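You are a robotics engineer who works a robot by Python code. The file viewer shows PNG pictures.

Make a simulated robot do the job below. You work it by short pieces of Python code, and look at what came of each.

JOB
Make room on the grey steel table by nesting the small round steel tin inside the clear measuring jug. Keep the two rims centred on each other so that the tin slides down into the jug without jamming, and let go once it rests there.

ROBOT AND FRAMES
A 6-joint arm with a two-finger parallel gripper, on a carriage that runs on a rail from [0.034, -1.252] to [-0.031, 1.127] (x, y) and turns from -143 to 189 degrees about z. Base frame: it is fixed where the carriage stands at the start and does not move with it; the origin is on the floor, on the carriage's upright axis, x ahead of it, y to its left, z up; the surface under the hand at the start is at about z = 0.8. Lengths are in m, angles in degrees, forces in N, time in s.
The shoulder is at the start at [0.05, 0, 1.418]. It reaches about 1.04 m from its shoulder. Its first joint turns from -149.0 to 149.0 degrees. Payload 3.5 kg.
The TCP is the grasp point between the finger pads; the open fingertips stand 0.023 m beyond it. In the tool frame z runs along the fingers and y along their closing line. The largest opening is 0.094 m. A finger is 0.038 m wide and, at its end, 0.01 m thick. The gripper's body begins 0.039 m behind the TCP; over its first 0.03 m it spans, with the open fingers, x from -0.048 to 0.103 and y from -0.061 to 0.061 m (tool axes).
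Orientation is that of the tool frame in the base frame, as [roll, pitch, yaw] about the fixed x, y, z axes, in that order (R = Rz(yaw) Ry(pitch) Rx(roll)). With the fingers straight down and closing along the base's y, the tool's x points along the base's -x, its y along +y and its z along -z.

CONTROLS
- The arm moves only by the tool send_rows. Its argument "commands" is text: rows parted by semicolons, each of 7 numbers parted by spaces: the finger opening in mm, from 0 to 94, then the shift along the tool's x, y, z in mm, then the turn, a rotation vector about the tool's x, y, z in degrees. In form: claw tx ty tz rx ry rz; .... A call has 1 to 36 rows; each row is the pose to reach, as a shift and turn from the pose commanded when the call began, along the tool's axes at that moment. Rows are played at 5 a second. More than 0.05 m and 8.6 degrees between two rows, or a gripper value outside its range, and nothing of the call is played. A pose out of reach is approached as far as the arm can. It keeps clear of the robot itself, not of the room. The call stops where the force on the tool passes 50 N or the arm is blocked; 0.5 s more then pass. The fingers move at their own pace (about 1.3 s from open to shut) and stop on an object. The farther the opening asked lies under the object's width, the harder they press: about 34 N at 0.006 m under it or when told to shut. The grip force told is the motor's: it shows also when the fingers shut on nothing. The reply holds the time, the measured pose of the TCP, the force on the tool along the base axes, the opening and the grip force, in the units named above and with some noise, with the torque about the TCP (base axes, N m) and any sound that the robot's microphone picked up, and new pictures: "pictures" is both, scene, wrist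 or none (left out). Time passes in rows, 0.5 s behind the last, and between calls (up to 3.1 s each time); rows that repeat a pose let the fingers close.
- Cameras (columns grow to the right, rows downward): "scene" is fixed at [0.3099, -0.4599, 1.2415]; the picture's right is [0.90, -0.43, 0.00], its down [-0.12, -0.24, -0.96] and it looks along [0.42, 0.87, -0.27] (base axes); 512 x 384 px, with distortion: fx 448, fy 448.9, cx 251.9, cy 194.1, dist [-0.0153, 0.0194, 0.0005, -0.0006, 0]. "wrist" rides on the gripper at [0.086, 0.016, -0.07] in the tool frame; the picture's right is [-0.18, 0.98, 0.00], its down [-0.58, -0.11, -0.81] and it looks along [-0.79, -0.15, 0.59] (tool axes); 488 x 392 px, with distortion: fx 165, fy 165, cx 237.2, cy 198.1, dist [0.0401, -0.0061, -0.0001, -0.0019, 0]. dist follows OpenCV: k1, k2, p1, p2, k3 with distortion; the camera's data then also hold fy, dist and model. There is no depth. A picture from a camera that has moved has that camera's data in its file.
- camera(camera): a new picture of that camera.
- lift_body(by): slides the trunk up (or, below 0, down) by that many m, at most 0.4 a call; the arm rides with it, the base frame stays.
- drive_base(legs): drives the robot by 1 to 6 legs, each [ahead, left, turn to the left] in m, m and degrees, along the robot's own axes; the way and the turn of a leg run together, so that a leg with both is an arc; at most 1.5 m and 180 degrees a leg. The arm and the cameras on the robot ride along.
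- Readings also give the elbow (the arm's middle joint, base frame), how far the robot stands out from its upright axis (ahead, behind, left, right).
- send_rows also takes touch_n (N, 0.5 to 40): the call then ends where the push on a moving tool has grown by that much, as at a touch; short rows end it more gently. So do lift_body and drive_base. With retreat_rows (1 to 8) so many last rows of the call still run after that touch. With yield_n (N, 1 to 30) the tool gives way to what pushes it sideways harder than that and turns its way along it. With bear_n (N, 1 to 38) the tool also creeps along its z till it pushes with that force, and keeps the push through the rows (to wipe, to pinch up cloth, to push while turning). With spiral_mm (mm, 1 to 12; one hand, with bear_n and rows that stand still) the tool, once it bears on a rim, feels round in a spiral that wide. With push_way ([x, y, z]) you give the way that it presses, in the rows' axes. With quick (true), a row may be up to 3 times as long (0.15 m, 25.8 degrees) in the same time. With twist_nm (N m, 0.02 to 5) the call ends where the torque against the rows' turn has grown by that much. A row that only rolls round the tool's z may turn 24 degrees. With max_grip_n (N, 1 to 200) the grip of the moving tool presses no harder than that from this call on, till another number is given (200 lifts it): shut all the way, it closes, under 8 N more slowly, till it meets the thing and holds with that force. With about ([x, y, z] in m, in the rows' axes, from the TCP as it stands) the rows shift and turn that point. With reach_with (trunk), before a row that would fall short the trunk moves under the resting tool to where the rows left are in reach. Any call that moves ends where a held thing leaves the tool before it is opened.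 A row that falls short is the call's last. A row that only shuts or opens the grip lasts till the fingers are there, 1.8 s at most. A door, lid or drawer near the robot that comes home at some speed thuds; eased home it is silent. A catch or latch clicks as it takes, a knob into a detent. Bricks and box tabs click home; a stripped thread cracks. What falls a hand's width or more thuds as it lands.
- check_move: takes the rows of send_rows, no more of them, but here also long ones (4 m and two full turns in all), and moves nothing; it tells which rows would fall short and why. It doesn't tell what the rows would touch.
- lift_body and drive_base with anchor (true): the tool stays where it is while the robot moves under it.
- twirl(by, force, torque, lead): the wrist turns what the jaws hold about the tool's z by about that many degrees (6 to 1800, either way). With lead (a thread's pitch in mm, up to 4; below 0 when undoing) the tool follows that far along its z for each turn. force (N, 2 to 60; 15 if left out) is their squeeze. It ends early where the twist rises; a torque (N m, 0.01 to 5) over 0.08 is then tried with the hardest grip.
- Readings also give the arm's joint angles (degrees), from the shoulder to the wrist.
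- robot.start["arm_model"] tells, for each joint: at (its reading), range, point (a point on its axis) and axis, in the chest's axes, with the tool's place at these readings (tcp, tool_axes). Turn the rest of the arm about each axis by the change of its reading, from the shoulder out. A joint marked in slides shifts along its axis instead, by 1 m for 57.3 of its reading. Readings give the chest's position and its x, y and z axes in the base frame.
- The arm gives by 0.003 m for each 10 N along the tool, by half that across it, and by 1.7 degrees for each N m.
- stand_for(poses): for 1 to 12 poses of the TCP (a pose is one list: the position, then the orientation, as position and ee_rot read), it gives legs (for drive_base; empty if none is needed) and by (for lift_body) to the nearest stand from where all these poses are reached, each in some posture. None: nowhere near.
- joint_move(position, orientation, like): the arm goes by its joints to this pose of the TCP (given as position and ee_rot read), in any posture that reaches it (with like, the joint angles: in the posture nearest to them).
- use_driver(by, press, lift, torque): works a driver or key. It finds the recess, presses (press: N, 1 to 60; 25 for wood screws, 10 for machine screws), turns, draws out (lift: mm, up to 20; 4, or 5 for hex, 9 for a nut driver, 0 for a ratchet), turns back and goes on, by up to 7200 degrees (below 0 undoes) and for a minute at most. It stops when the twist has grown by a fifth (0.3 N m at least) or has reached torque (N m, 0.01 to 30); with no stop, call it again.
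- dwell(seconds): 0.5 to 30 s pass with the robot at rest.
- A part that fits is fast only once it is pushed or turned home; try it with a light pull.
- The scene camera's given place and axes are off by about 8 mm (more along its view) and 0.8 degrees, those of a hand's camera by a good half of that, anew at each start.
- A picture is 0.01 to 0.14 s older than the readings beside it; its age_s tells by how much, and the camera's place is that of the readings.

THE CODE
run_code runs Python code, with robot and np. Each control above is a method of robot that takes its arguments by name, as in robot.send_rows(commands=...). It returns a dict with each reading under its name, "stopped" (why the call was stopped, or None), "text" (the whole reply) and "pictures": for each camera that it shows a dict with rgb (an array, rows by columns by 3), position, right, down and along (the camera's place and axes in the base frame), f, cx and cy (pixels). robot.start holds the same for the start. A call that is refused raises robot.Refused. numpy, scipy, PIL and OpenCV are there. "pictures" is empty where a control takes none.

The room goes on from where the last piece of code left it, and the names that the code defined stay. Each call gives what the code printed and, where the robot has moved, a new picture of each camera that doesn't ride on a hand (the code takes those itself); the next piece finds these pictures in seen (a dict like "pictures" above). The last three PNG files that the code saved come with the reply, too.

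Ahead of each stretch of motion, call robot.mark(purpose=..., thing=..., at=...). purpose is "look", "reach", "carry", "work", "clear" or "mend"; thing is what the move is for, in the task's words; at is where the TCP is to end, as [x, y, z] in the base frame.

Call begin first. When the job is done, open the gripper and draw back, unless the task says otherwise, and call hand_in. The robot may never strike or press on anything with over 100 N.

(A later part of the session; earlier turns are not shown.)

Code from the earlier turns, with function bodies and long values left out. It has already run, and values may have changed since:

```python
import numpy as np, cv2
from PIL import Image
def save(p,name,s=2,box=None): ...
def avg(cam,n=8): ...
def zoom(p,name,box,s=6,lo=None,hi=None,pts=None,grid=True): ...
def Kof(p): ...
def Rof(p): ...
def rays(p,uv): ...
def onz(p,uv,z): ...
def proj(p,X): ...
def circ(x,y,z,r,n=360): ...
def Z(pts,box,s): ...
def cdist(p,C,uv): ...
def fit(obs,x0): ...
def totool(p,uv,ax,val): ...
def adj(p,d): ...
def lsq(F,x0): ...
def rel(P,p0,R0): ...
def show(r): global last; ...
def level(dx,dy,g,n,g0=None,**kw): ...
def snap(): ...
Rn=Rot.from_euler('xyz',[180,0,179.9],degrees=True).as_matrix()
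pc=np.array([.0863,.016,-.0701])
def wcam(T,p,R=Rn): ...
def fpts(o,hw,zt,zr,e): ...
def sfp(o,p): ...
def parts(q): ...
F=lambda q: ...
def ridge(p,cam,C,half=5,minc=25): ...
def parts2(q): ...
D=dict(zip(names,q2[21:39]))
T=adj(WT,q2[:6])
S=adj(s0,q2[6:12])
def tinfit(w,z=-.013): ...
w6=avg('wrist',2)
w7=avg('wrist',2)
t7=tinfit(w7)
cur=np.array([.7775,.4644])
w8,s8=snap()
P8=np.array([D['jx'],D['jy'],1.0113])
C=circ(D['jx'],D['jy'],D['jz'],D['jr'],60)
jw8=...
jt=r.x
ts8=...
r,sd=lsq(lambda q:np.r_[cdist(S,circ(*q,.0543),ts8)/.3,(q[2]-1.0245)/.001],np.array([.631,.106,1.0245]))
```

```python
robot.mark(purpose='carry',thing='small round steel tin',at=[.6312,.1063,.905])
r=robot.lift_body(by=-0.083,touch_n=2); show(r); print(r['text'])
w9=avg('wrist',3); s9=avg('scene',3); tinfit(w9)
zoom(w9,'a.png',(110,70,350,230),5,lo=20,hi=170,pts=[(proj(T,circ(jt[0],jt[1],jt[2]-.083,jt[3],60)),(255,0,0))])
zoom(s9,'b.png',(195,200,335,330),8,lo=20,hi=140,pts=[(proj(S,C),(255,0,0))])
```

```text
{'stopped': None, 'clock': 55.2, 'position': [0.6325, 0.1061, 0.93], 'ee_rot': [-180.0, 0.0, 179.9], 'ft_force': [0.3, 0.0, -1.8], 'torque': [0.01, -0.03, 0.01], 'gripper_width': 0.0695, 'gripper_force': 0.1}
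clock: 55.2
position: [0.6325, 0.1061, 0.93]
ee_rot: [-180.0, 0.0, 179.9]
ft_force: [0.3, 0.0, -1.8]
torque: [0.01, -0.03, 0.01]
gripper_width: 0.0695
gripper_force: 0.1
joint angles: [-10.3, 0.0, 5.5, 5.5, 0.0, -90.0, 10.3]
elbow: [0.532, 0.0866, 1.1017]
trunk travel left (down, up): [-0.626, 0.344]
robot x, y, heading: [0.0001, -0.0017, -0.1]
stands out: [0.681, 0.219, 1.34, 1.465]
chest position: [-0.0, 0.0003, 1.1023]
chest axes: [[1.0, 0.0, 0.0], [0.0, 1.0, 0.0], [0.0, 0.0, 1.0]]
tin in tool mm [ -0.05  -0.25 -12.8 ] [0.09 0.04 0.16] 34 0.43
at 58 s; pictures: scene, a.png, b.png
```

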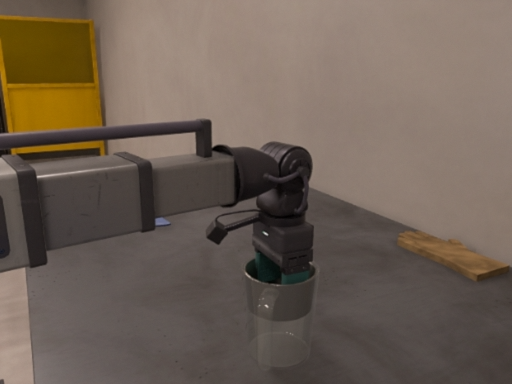

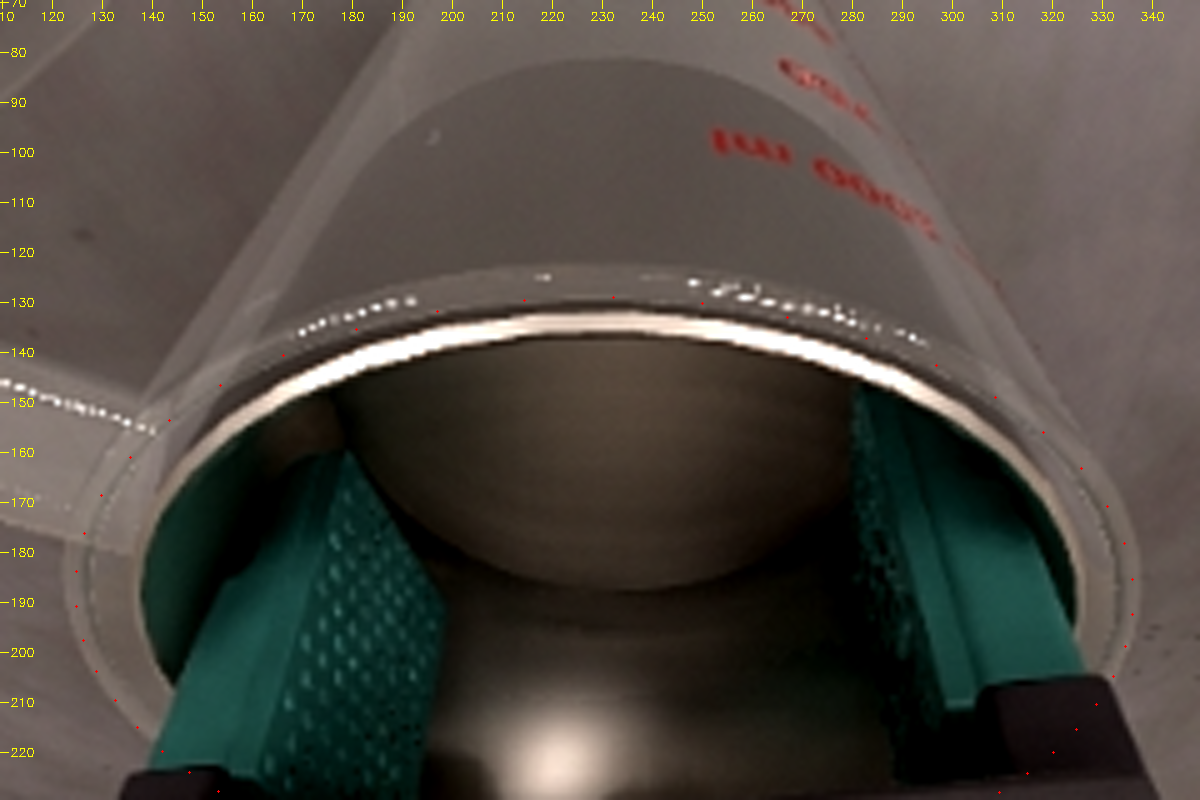

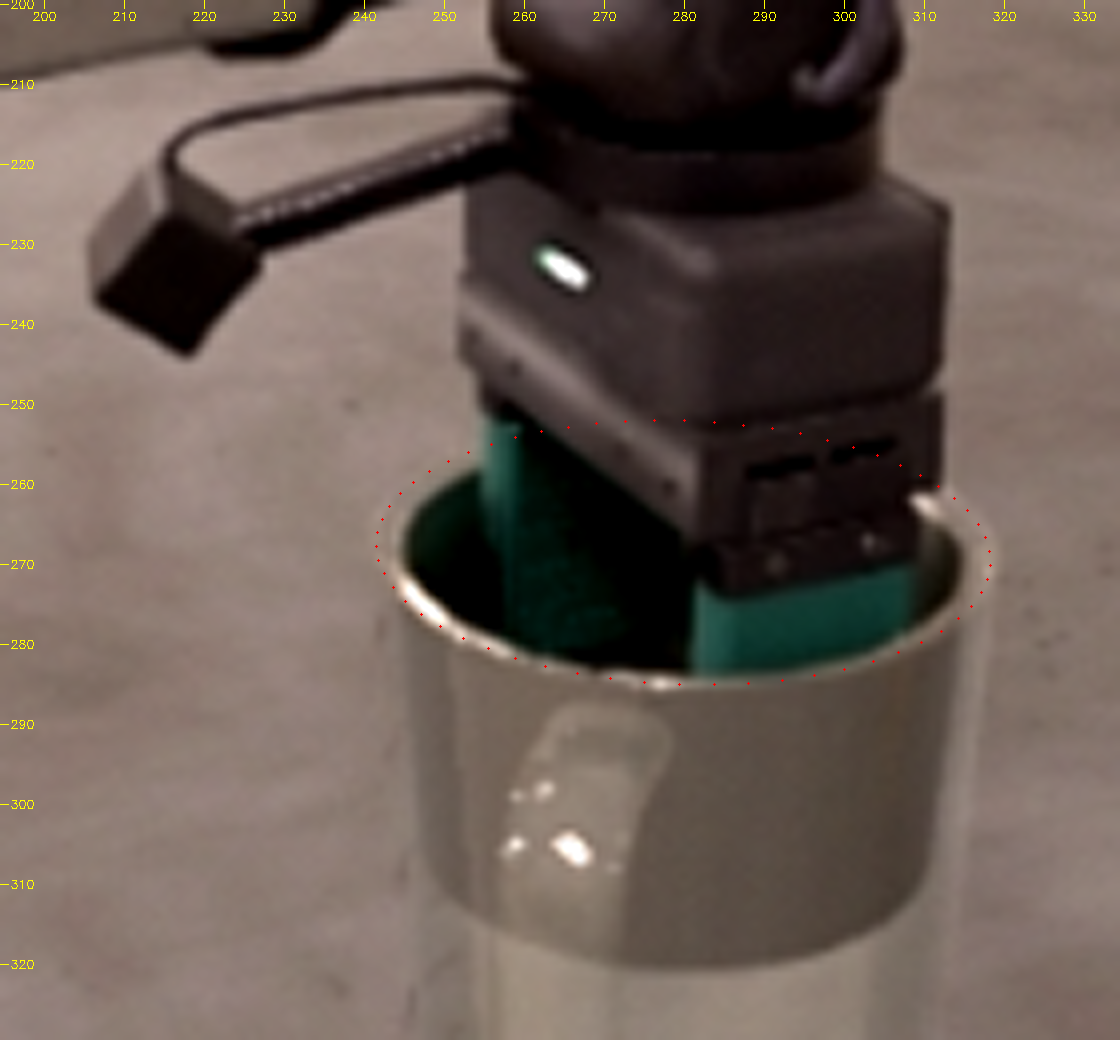

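```python
jo9=Z([(64,600),(75,670),(66,545),(230,358),(330,310),(450,276),(610,262),(760,280),(900,322),(1020,395),(1110,480),(1140,575),(1130,655)],(110,70),5)
ji9=Z([(89,600),(91,520),(120,455),(260,372),(370,330),(480,308),(610,299),(750,311),(880,350),(1000,415),(1085,490),(1116,570)],(110,70),5)
r,sd=lsq(lambda q:np.r_[cdist(T,circ(q[0],q[1],q[2],q[3]+q[4]),jo9)/.5,cdist(T,circ(q[0],q[1],q[2],q[3]-q[4]),ji9)/.5,(q[2]+.015)/.0015,(q[3]-.0583)/.0003],np.array([0,0,-.015,.0583,.0012])); print((r.x*1000).round(2),(sd*1000).round(2),np.sqrt(np.mean(r.fun**2)))
```

```text
[  0.6   -0.64 -15.55  58.32   1.04] [0.45 0.12 0.3  0.3  0.04] 2.012431390265259
at 58 s; pictures: none, as the robot has not moved
```

```python
for by in(-.016,-.005,-.005,-.005):
    r=robot.lift_body(by=by,touch_n=2); show(r)
    if r['stopped'] or r['ft_force'][2]>1.0: break
print(r['text'])
w10=avg('wrist',3); s10=avg('scene',3)
zoom(w10,'a.png',(60,60,400,260),3.5 if False else 3,lo=20,hi=170,pts=[(proj(T,circ(0,-.00025,-.0129,.0543,60)),(255,0,0))])
zoom(s10,'b.png',(195,220,335,380),7,lo=20,hi=140,pts=[(proj(S,C),(255,0,0))])
```

```text
{'stopped': 'the force on the tool changed by as much as was asked; the commanded pose is now the measured one', 'clock': 61.6, 'position': [0.6318, 0.1061, 0.9155], 'ee_rot': [-180.0, 0.0, 179.9], 'ft_force': [-0.1, -0.8, -2.5], 'torque': [0.02, 0.0, 0.01], 'gripper_width': 0.0695, 'gripper_force': 0.0}
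clock: 61.6
position: [0.6318, 0.1061, 0.9155]
ee_rot: [-180.0, 0.0, 179.9]
ft_force: [-0.1, -0.8, -2.5]
torque: [0.02, 0.0, 0.01]
gripper_width: 0.0695
gripper_force: 0.0
joint angles: [-10.3, 0.0, 5.5, 5.5, 0.0, -90.0, 10.3]
elbow: [0.5296, 0.0899, 1.0865]
trunk travel left (down, up): [-0.612, 0.358]
robot x, y, heading: [0.0001, -0.0017, -0.1]
stands out: [0.68, 0.218, 1.34, 1.465]
chest position: [0.0007, 0.0001, 1.0875]
chest axes: [[1.0, 0.0, 0.0001], [0.0, 1.0, 0.0], [-0.0001, 0.0, 1.0]]
stopped: the force on the tool changed by as much as was asked; the commanded pose is now the measured one
at 64 s; pictures: scene, a.png, b.png
```

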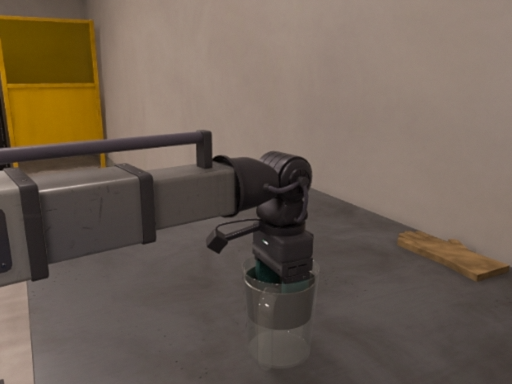

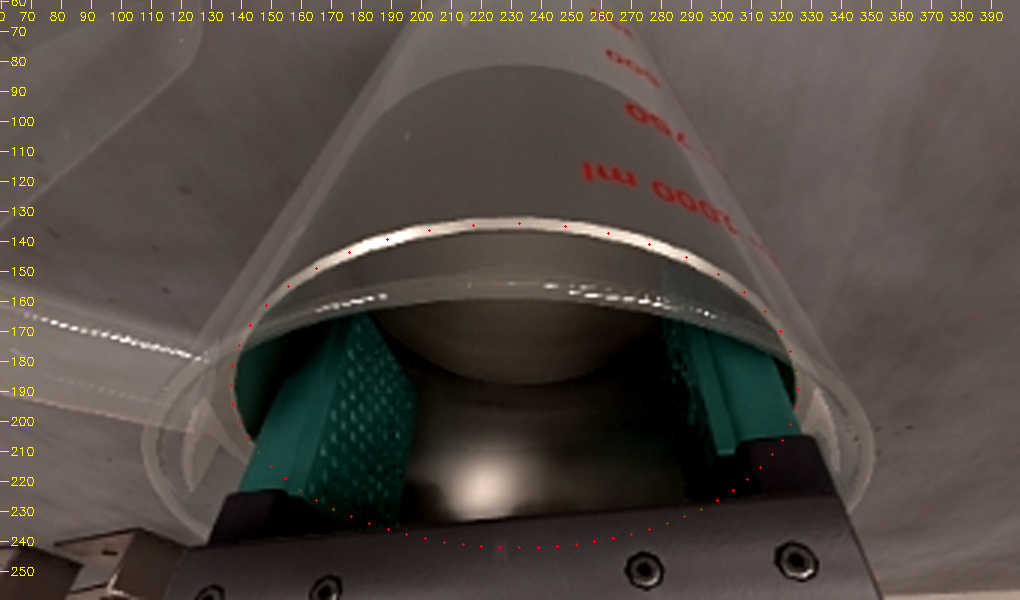

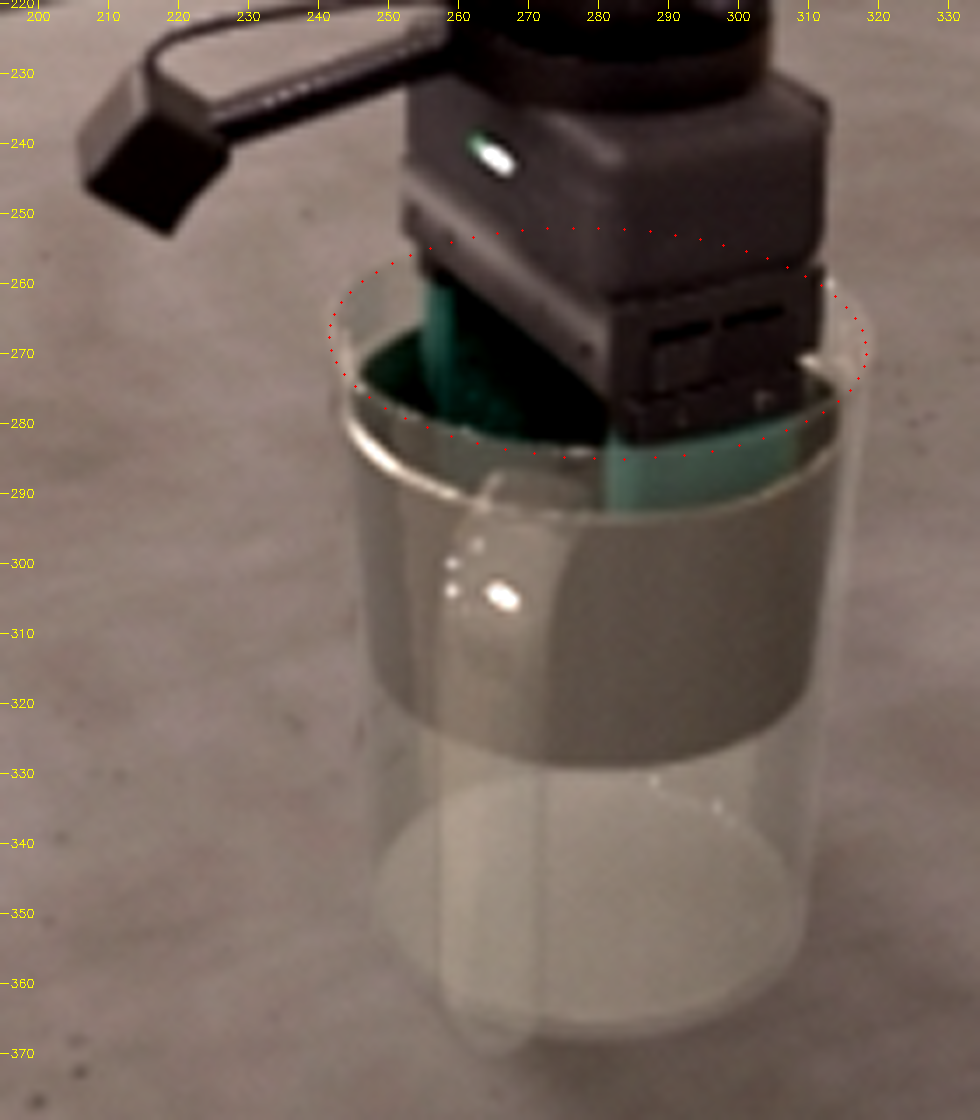

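```python
r=robot.dwell(seconds=1.0); print(r['text'])
s10=avg('scene',8); w10=avg('wrist',8); tinfit(w10)
Cb=circ(D['jx'],D['jy'],D['z0']+.004,D['jrb'],40)
pts=[(proj(S,C),(255,0,0)),(proj(S,Cb),(255,0,0))]
zoom(s9,'a.png',(235,245,325,380),7,lo=40,hi=130,pts=pts); zoom(s10,'b.png',(235,245,325,380),7,lo=40,hi=130,pts=pts)
Image.fromarray(np.hstack([np.array(Image.open('a.png')),np.array(Image.open('b.png'))])).save('c.png')
import os; os.remove('a.png'); os.remove('b.png')
zoom(w10,'d.png',(95,20,365,250),4,lo=20,hi=150)
```

```text
clock: 67.3
position: [0.6322, 0.1062, 0.9155]
ee_rot: [-180.0, 0.0, 179.9]
ft_force: [0.3, 0.5, -2.2]
mean force: [0.01, -0.12, -2.32]
torque: [0.02, 0.0, 0.02]
gripper_width: 0.0695
gripper_force: 0.1
joint angles: [-10.3, 0.0, 5.5, 5.5, 0.0, -90.0, 10.3]
elbow: [0.5296, 0.0899, 1.0865]
trunk travel left (down, up): [-0.612, 0.358]
robot x, y, heading: [0.0001, -0.0017, -0.1]
stands out: [0.681, 0.218, 1.34, 1.465]
chest position: [0.0009, 0.0001, 1.0876]
chest axes: [[1.0, 0.0, -0.0001], [0.0, 1.0, 0.0], [0.0001, 0.0, 1.0]]
tin in tool mm [ -0.03  -0.21 -12.81] [0.1  0.05 0.19] 31 0.44
at 74 s; pictures: scene, c.png, d.png
```

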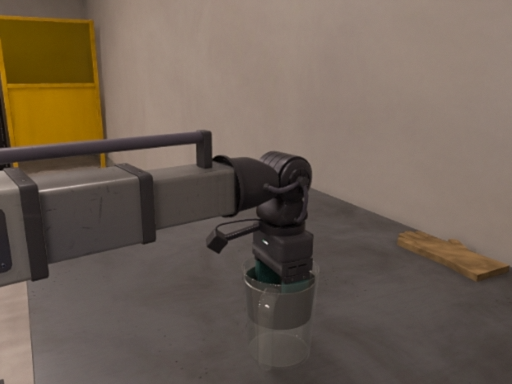

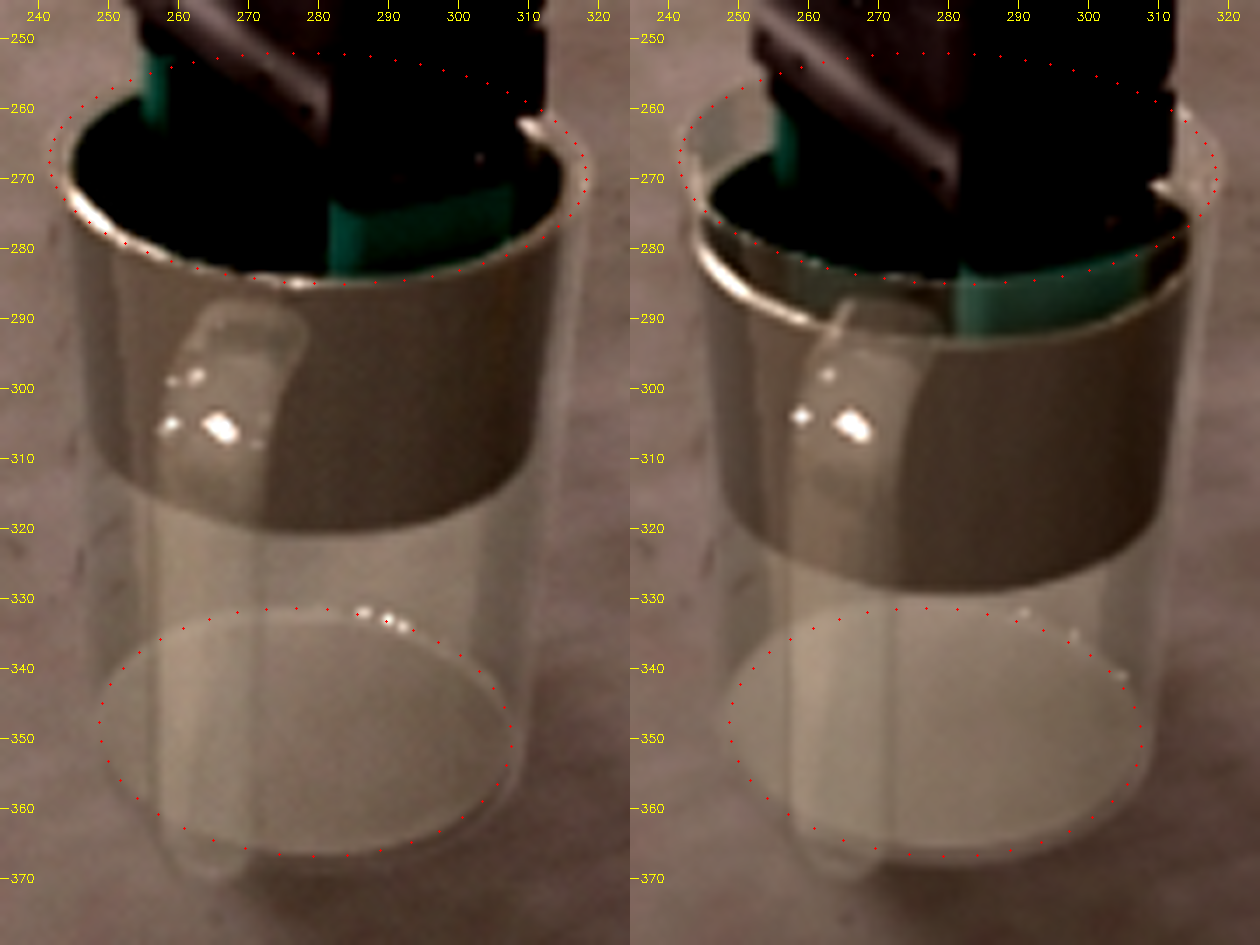

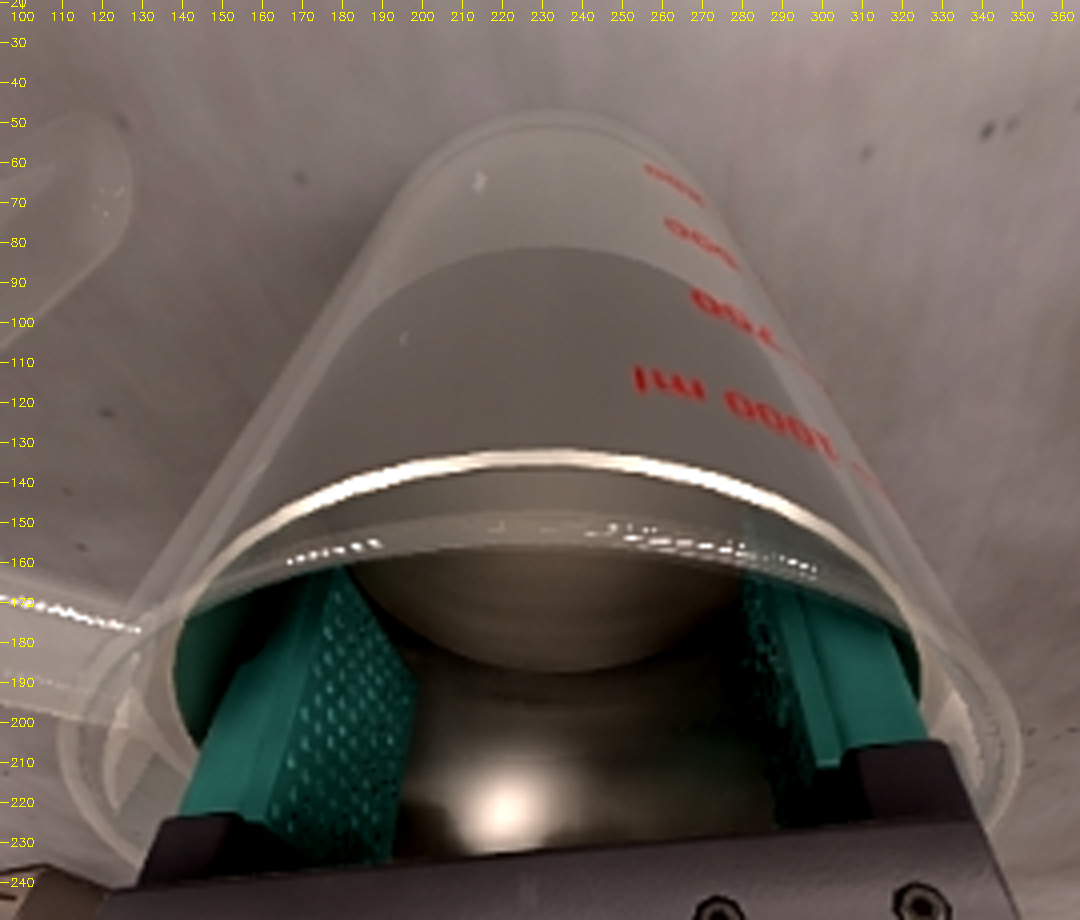

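```python
robot.mark(purpose='carry',thing='small round steel tin',at=[.6315,.1062,.9125])
r=robot.lift_body(by=-.003,touch_n=5); show(r); print(r['text'])
w11=avg('wrist',2); s11=avg('scene',3); tinfit(w11)
zoom(w11,'d.png',(95,20,365,250),4,lo=20,hi=150); zoom(s11,'b.png',(235,245,325,380),7,lo=40,hi=130,pts=pts)
```

```text
{'stopped': 'the force on the tool changed by as much as was asked; the commanded pose is now the measured one', 'clock': 75.3, 'position': [0.632, 0.1064, 0.9148], 'ee_rot': [-180.0, 0.0, 179.9], 'ft_force': [0.1, 0.2, -2.9], 'torque': [0.04, -0.03, -0.02], 'gripper_width': 0.0695, 'gripper_force': 0.1}
clock: 75.3
position: [0.632, 0.1064, 0.9148]
ee_rot: [-180.0, 0.0, 179.9]
ft_force: [0.1, 0.2, -2.9]
torque: [0.04, -0.03, -0.02]
gripper_width: 0.0695
gripper_force: 0.1
joint angles: [-10.3, 0.0, 5.5, 5.5, 0.0, -90.0, 10.4]
elbow: [0.5346, 0.0888, 1.0862]
trunk travel left (down, up): [-0.611, 0.359]
robot x, y, heading: [0.0001, -0.0017, -0.1]
stands out: [0.681, 0.218, 1.34, 1.465]
chest position: [-0.0001, -0.0009, 1.0854]
chest axes: [[1.0, 0.0, 0.0], [0.0, 1.0, 0.0], [0.0, 0.0, 1.0]]
stopped: the force on the tool changed by as much as was asked; the commanded pose is now the measured one
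tin in tool mm [  0.2   -0.1  -13.25] [0.1  0.05 0.18] 30 0.78
at 78 s; pictures: scene, d.png, b.png
```

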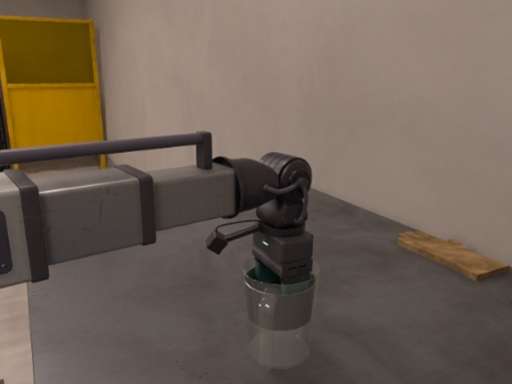

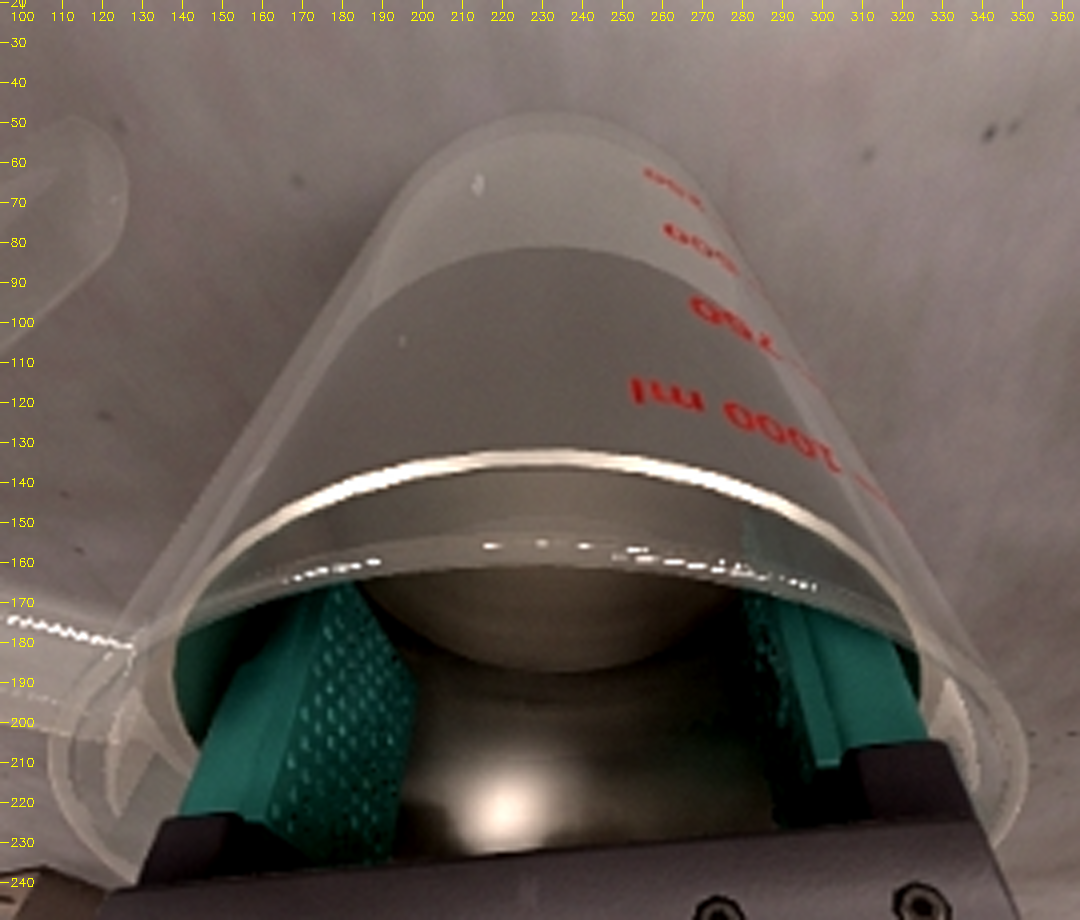

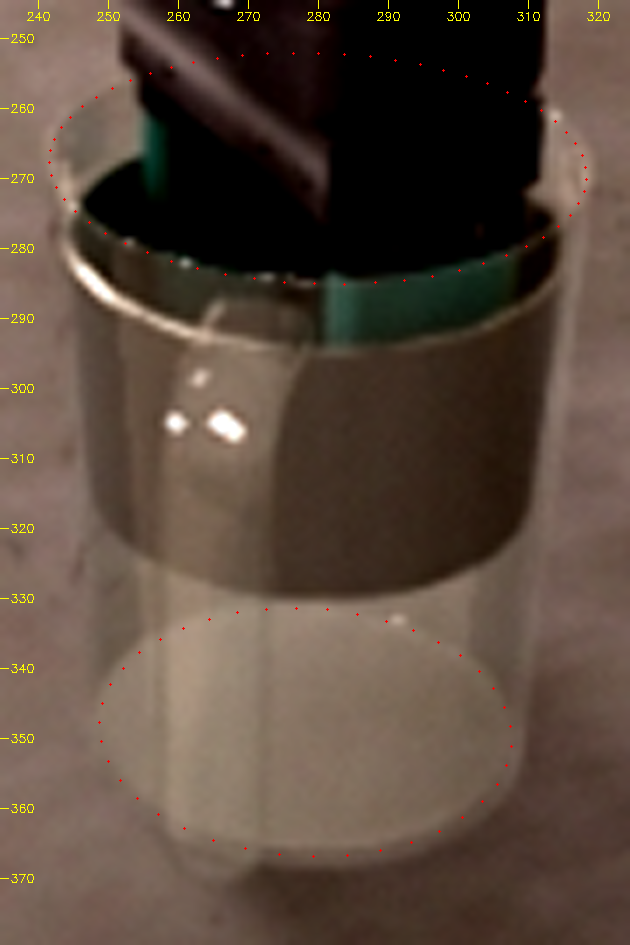

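```python
robot.mark(purpose='clear',thing='small round steel tin',at=[.632,.106,1.065])
r=robot.send_rows(commands="56 0 0 0 0 0 0"); show(r); print(r['text'])
w12=avg('wrist',4); s12=avg('scene',4)
zoom(w12,'d.png',(95,20,365,250),4,lo=20,hi=150,pts=[(proj(T,circ(0,-.00025,-.0129,.0543,60)),(255,0,0))]); zoom(s12,'b.png',(235,245,325,380),7,lo=40,hi=130,pts=pts)
```

```text
{'stopped': None, 'clock': 78.7, 'position': [0.6322, 0.1065, 0.9149], 'ee_rot': [-180.0, 0.0, 179.9], 'ft_force': [0.1, 0.4, -0.9], 'torque': [0.01, 0.02, 0.0], 'gripper_width': 0.0579, 'gripper_force': 0.1}
clock: 78.7
position: [0.6322, 0.1065, 0.9149]
ee_rot: [-180.0, 0.0, 179.9]
ft_force: [0.1, 0.4, -0.9]
mean force: [0.15, 0.13, 0.35]
torque: [0.01, 0.02, 0.0]
gripper_width: 0.0579
gripper_force: 0.1
joint angles: [-10.3, 0.0, 5.5, 5.5, 0.0, -90.0, 10.3]
elbow: [0.5346, 0.0888, 1.0862]
joints allow a turn about the tool's z of: [160.0, -180.0]
trunk travel left (down, up): [-0.611, 0.359]
robot x, y, heading: [0.0001, -0.0017, -0.1]
stands out: [0.681, 0.218, 1.34, 1.465]
chest position: [-0.0001, -0.0009, 1.0855]
chest axes: [[1.0, 0.0, 0.0], [0.0, 1.0, 0.0], [0.0, 0.0, 1.0]]
at 79 s; pictures: scene, d.png, b.png
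```

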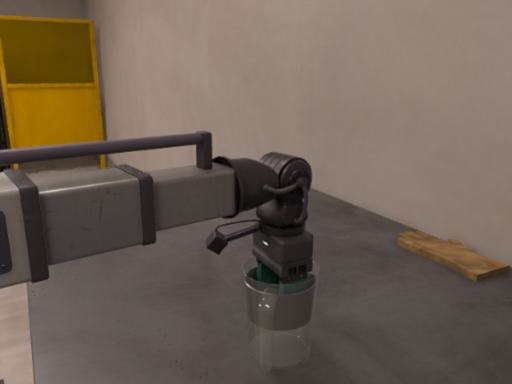

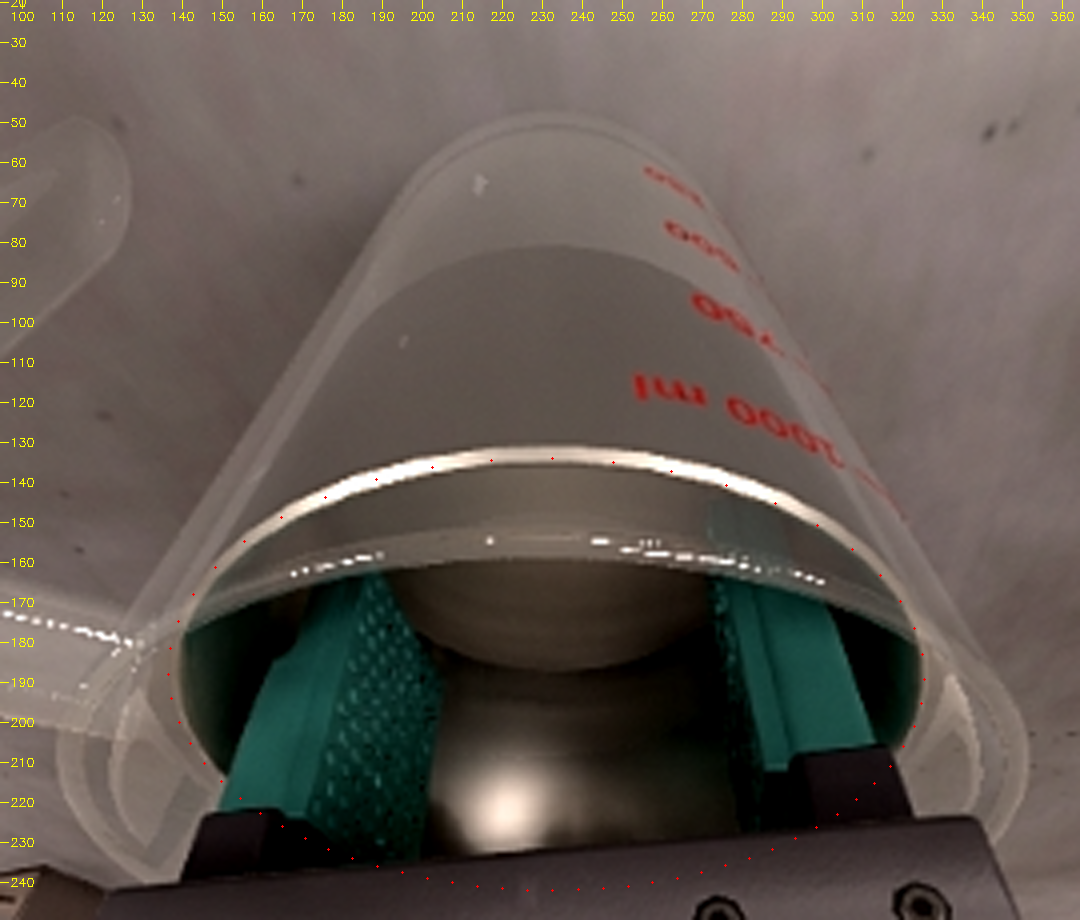

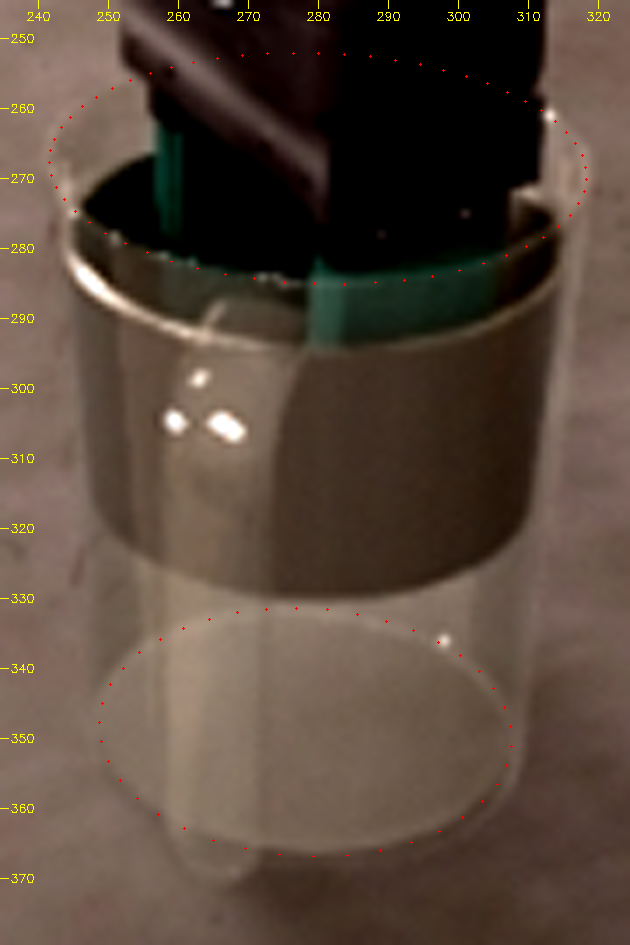

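```python
r=robot.lift_body(by=0.15); show(r)
if r['stopped'] is None and r['position'][2]>1.05:
    r=robot.send_rows(commands="94 0 0 0 0 0 0"); show(r)
w13=avg('wrist',6); s13=avg('scene',6)
zoom(w13,'d.png',(130,0,330,150),6,lo=30,hi=160); zoom(s13,'b.png',(225,240,335,380),7,lo=30,hi=150,pts=[(proj(S,circ(.6318,.1070,.9272,.0543,40)),(0,255,0))])
```

```text
{'stopped': None, 'clock': 80.8, 'position': [0.6335, 0.1055, 1.0637], 'ee_rot': [-180.0, 0.0, 179.9], 'ft_force': [0.3, -0.3, 0.3], 'torque': [-0.03, 0.0, 0.05], 'gripper_width': 0.0579, 'gripper_force': 0.1}
{'stopped': None, 'clock': 81.8, 'position': [0.6335, 0.1055, 1.0635], 'ee_rot': [-180.0, 0.0, 179.9], 'ft_force': [-0.2, 0.2, -0.2], 'torque': [0.02, 0.0, 0.02], 'gripper_width': 0.0936, 'gripper_force': 0.1}
at 82 s; pictures: scene, d.png, b.png
```

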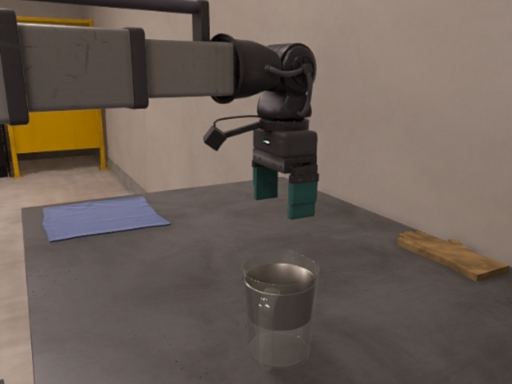

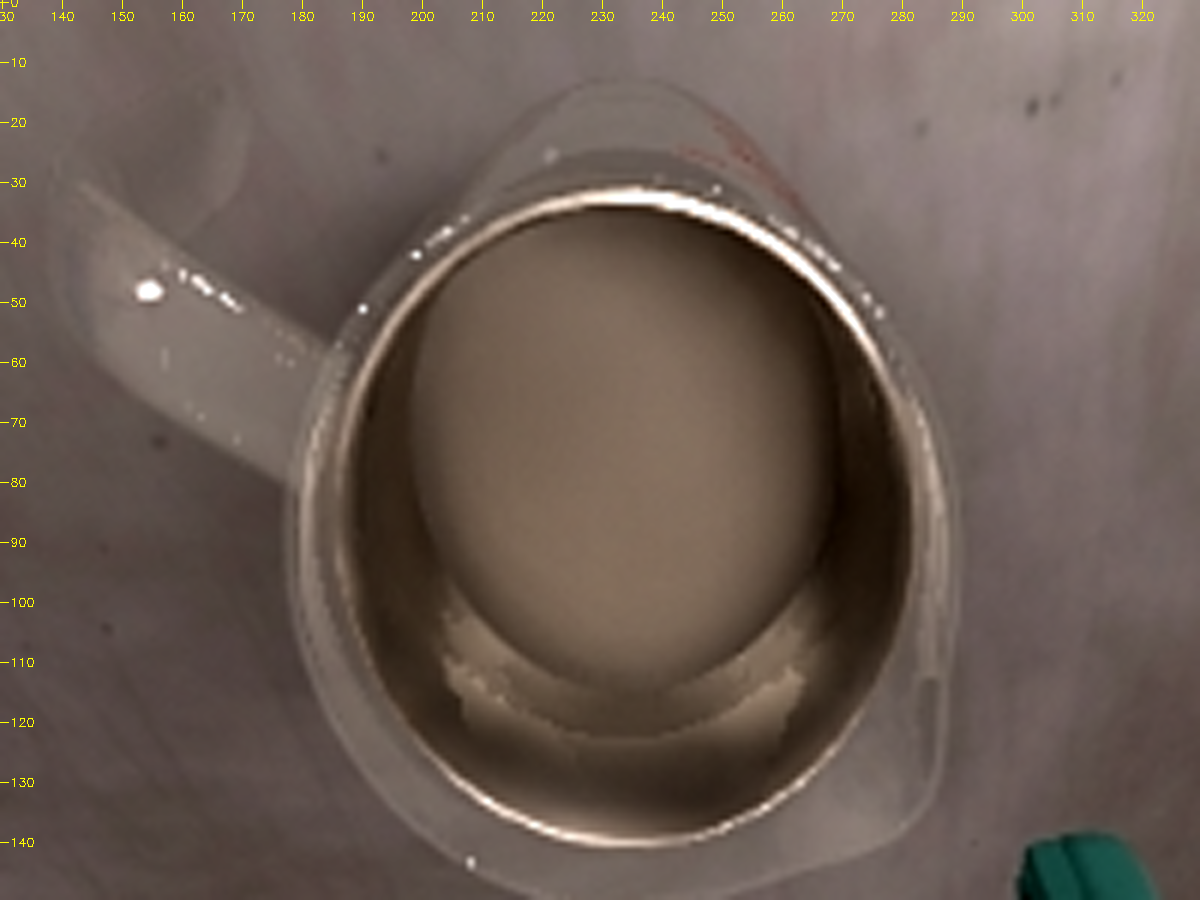

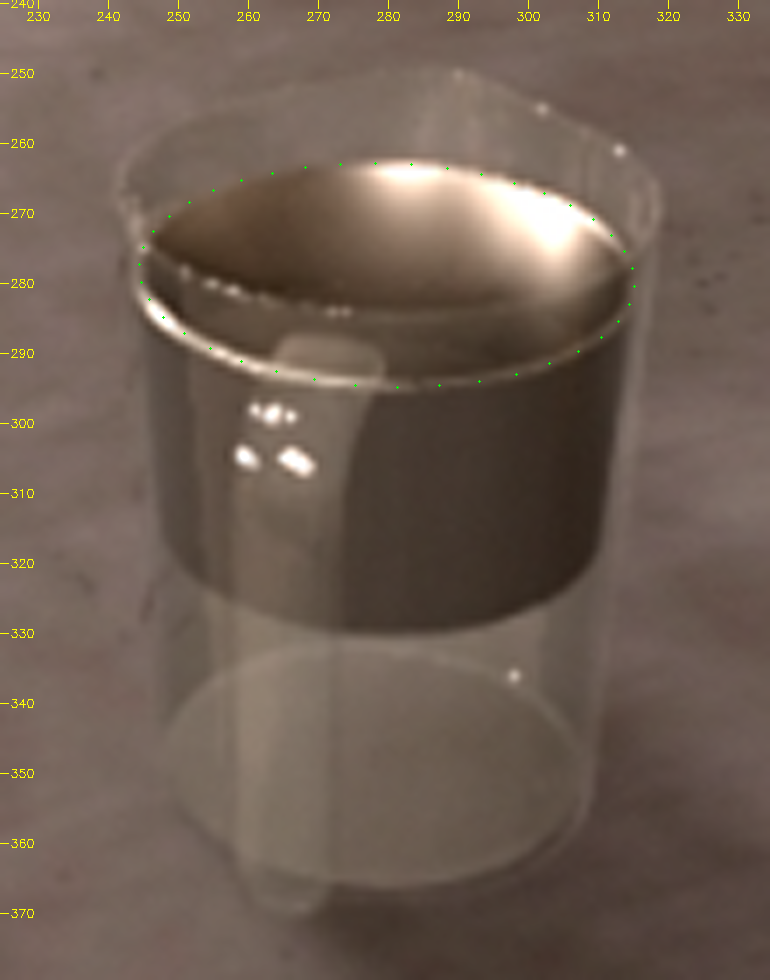

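Request:
hand_in()

```text
Handed in.
```

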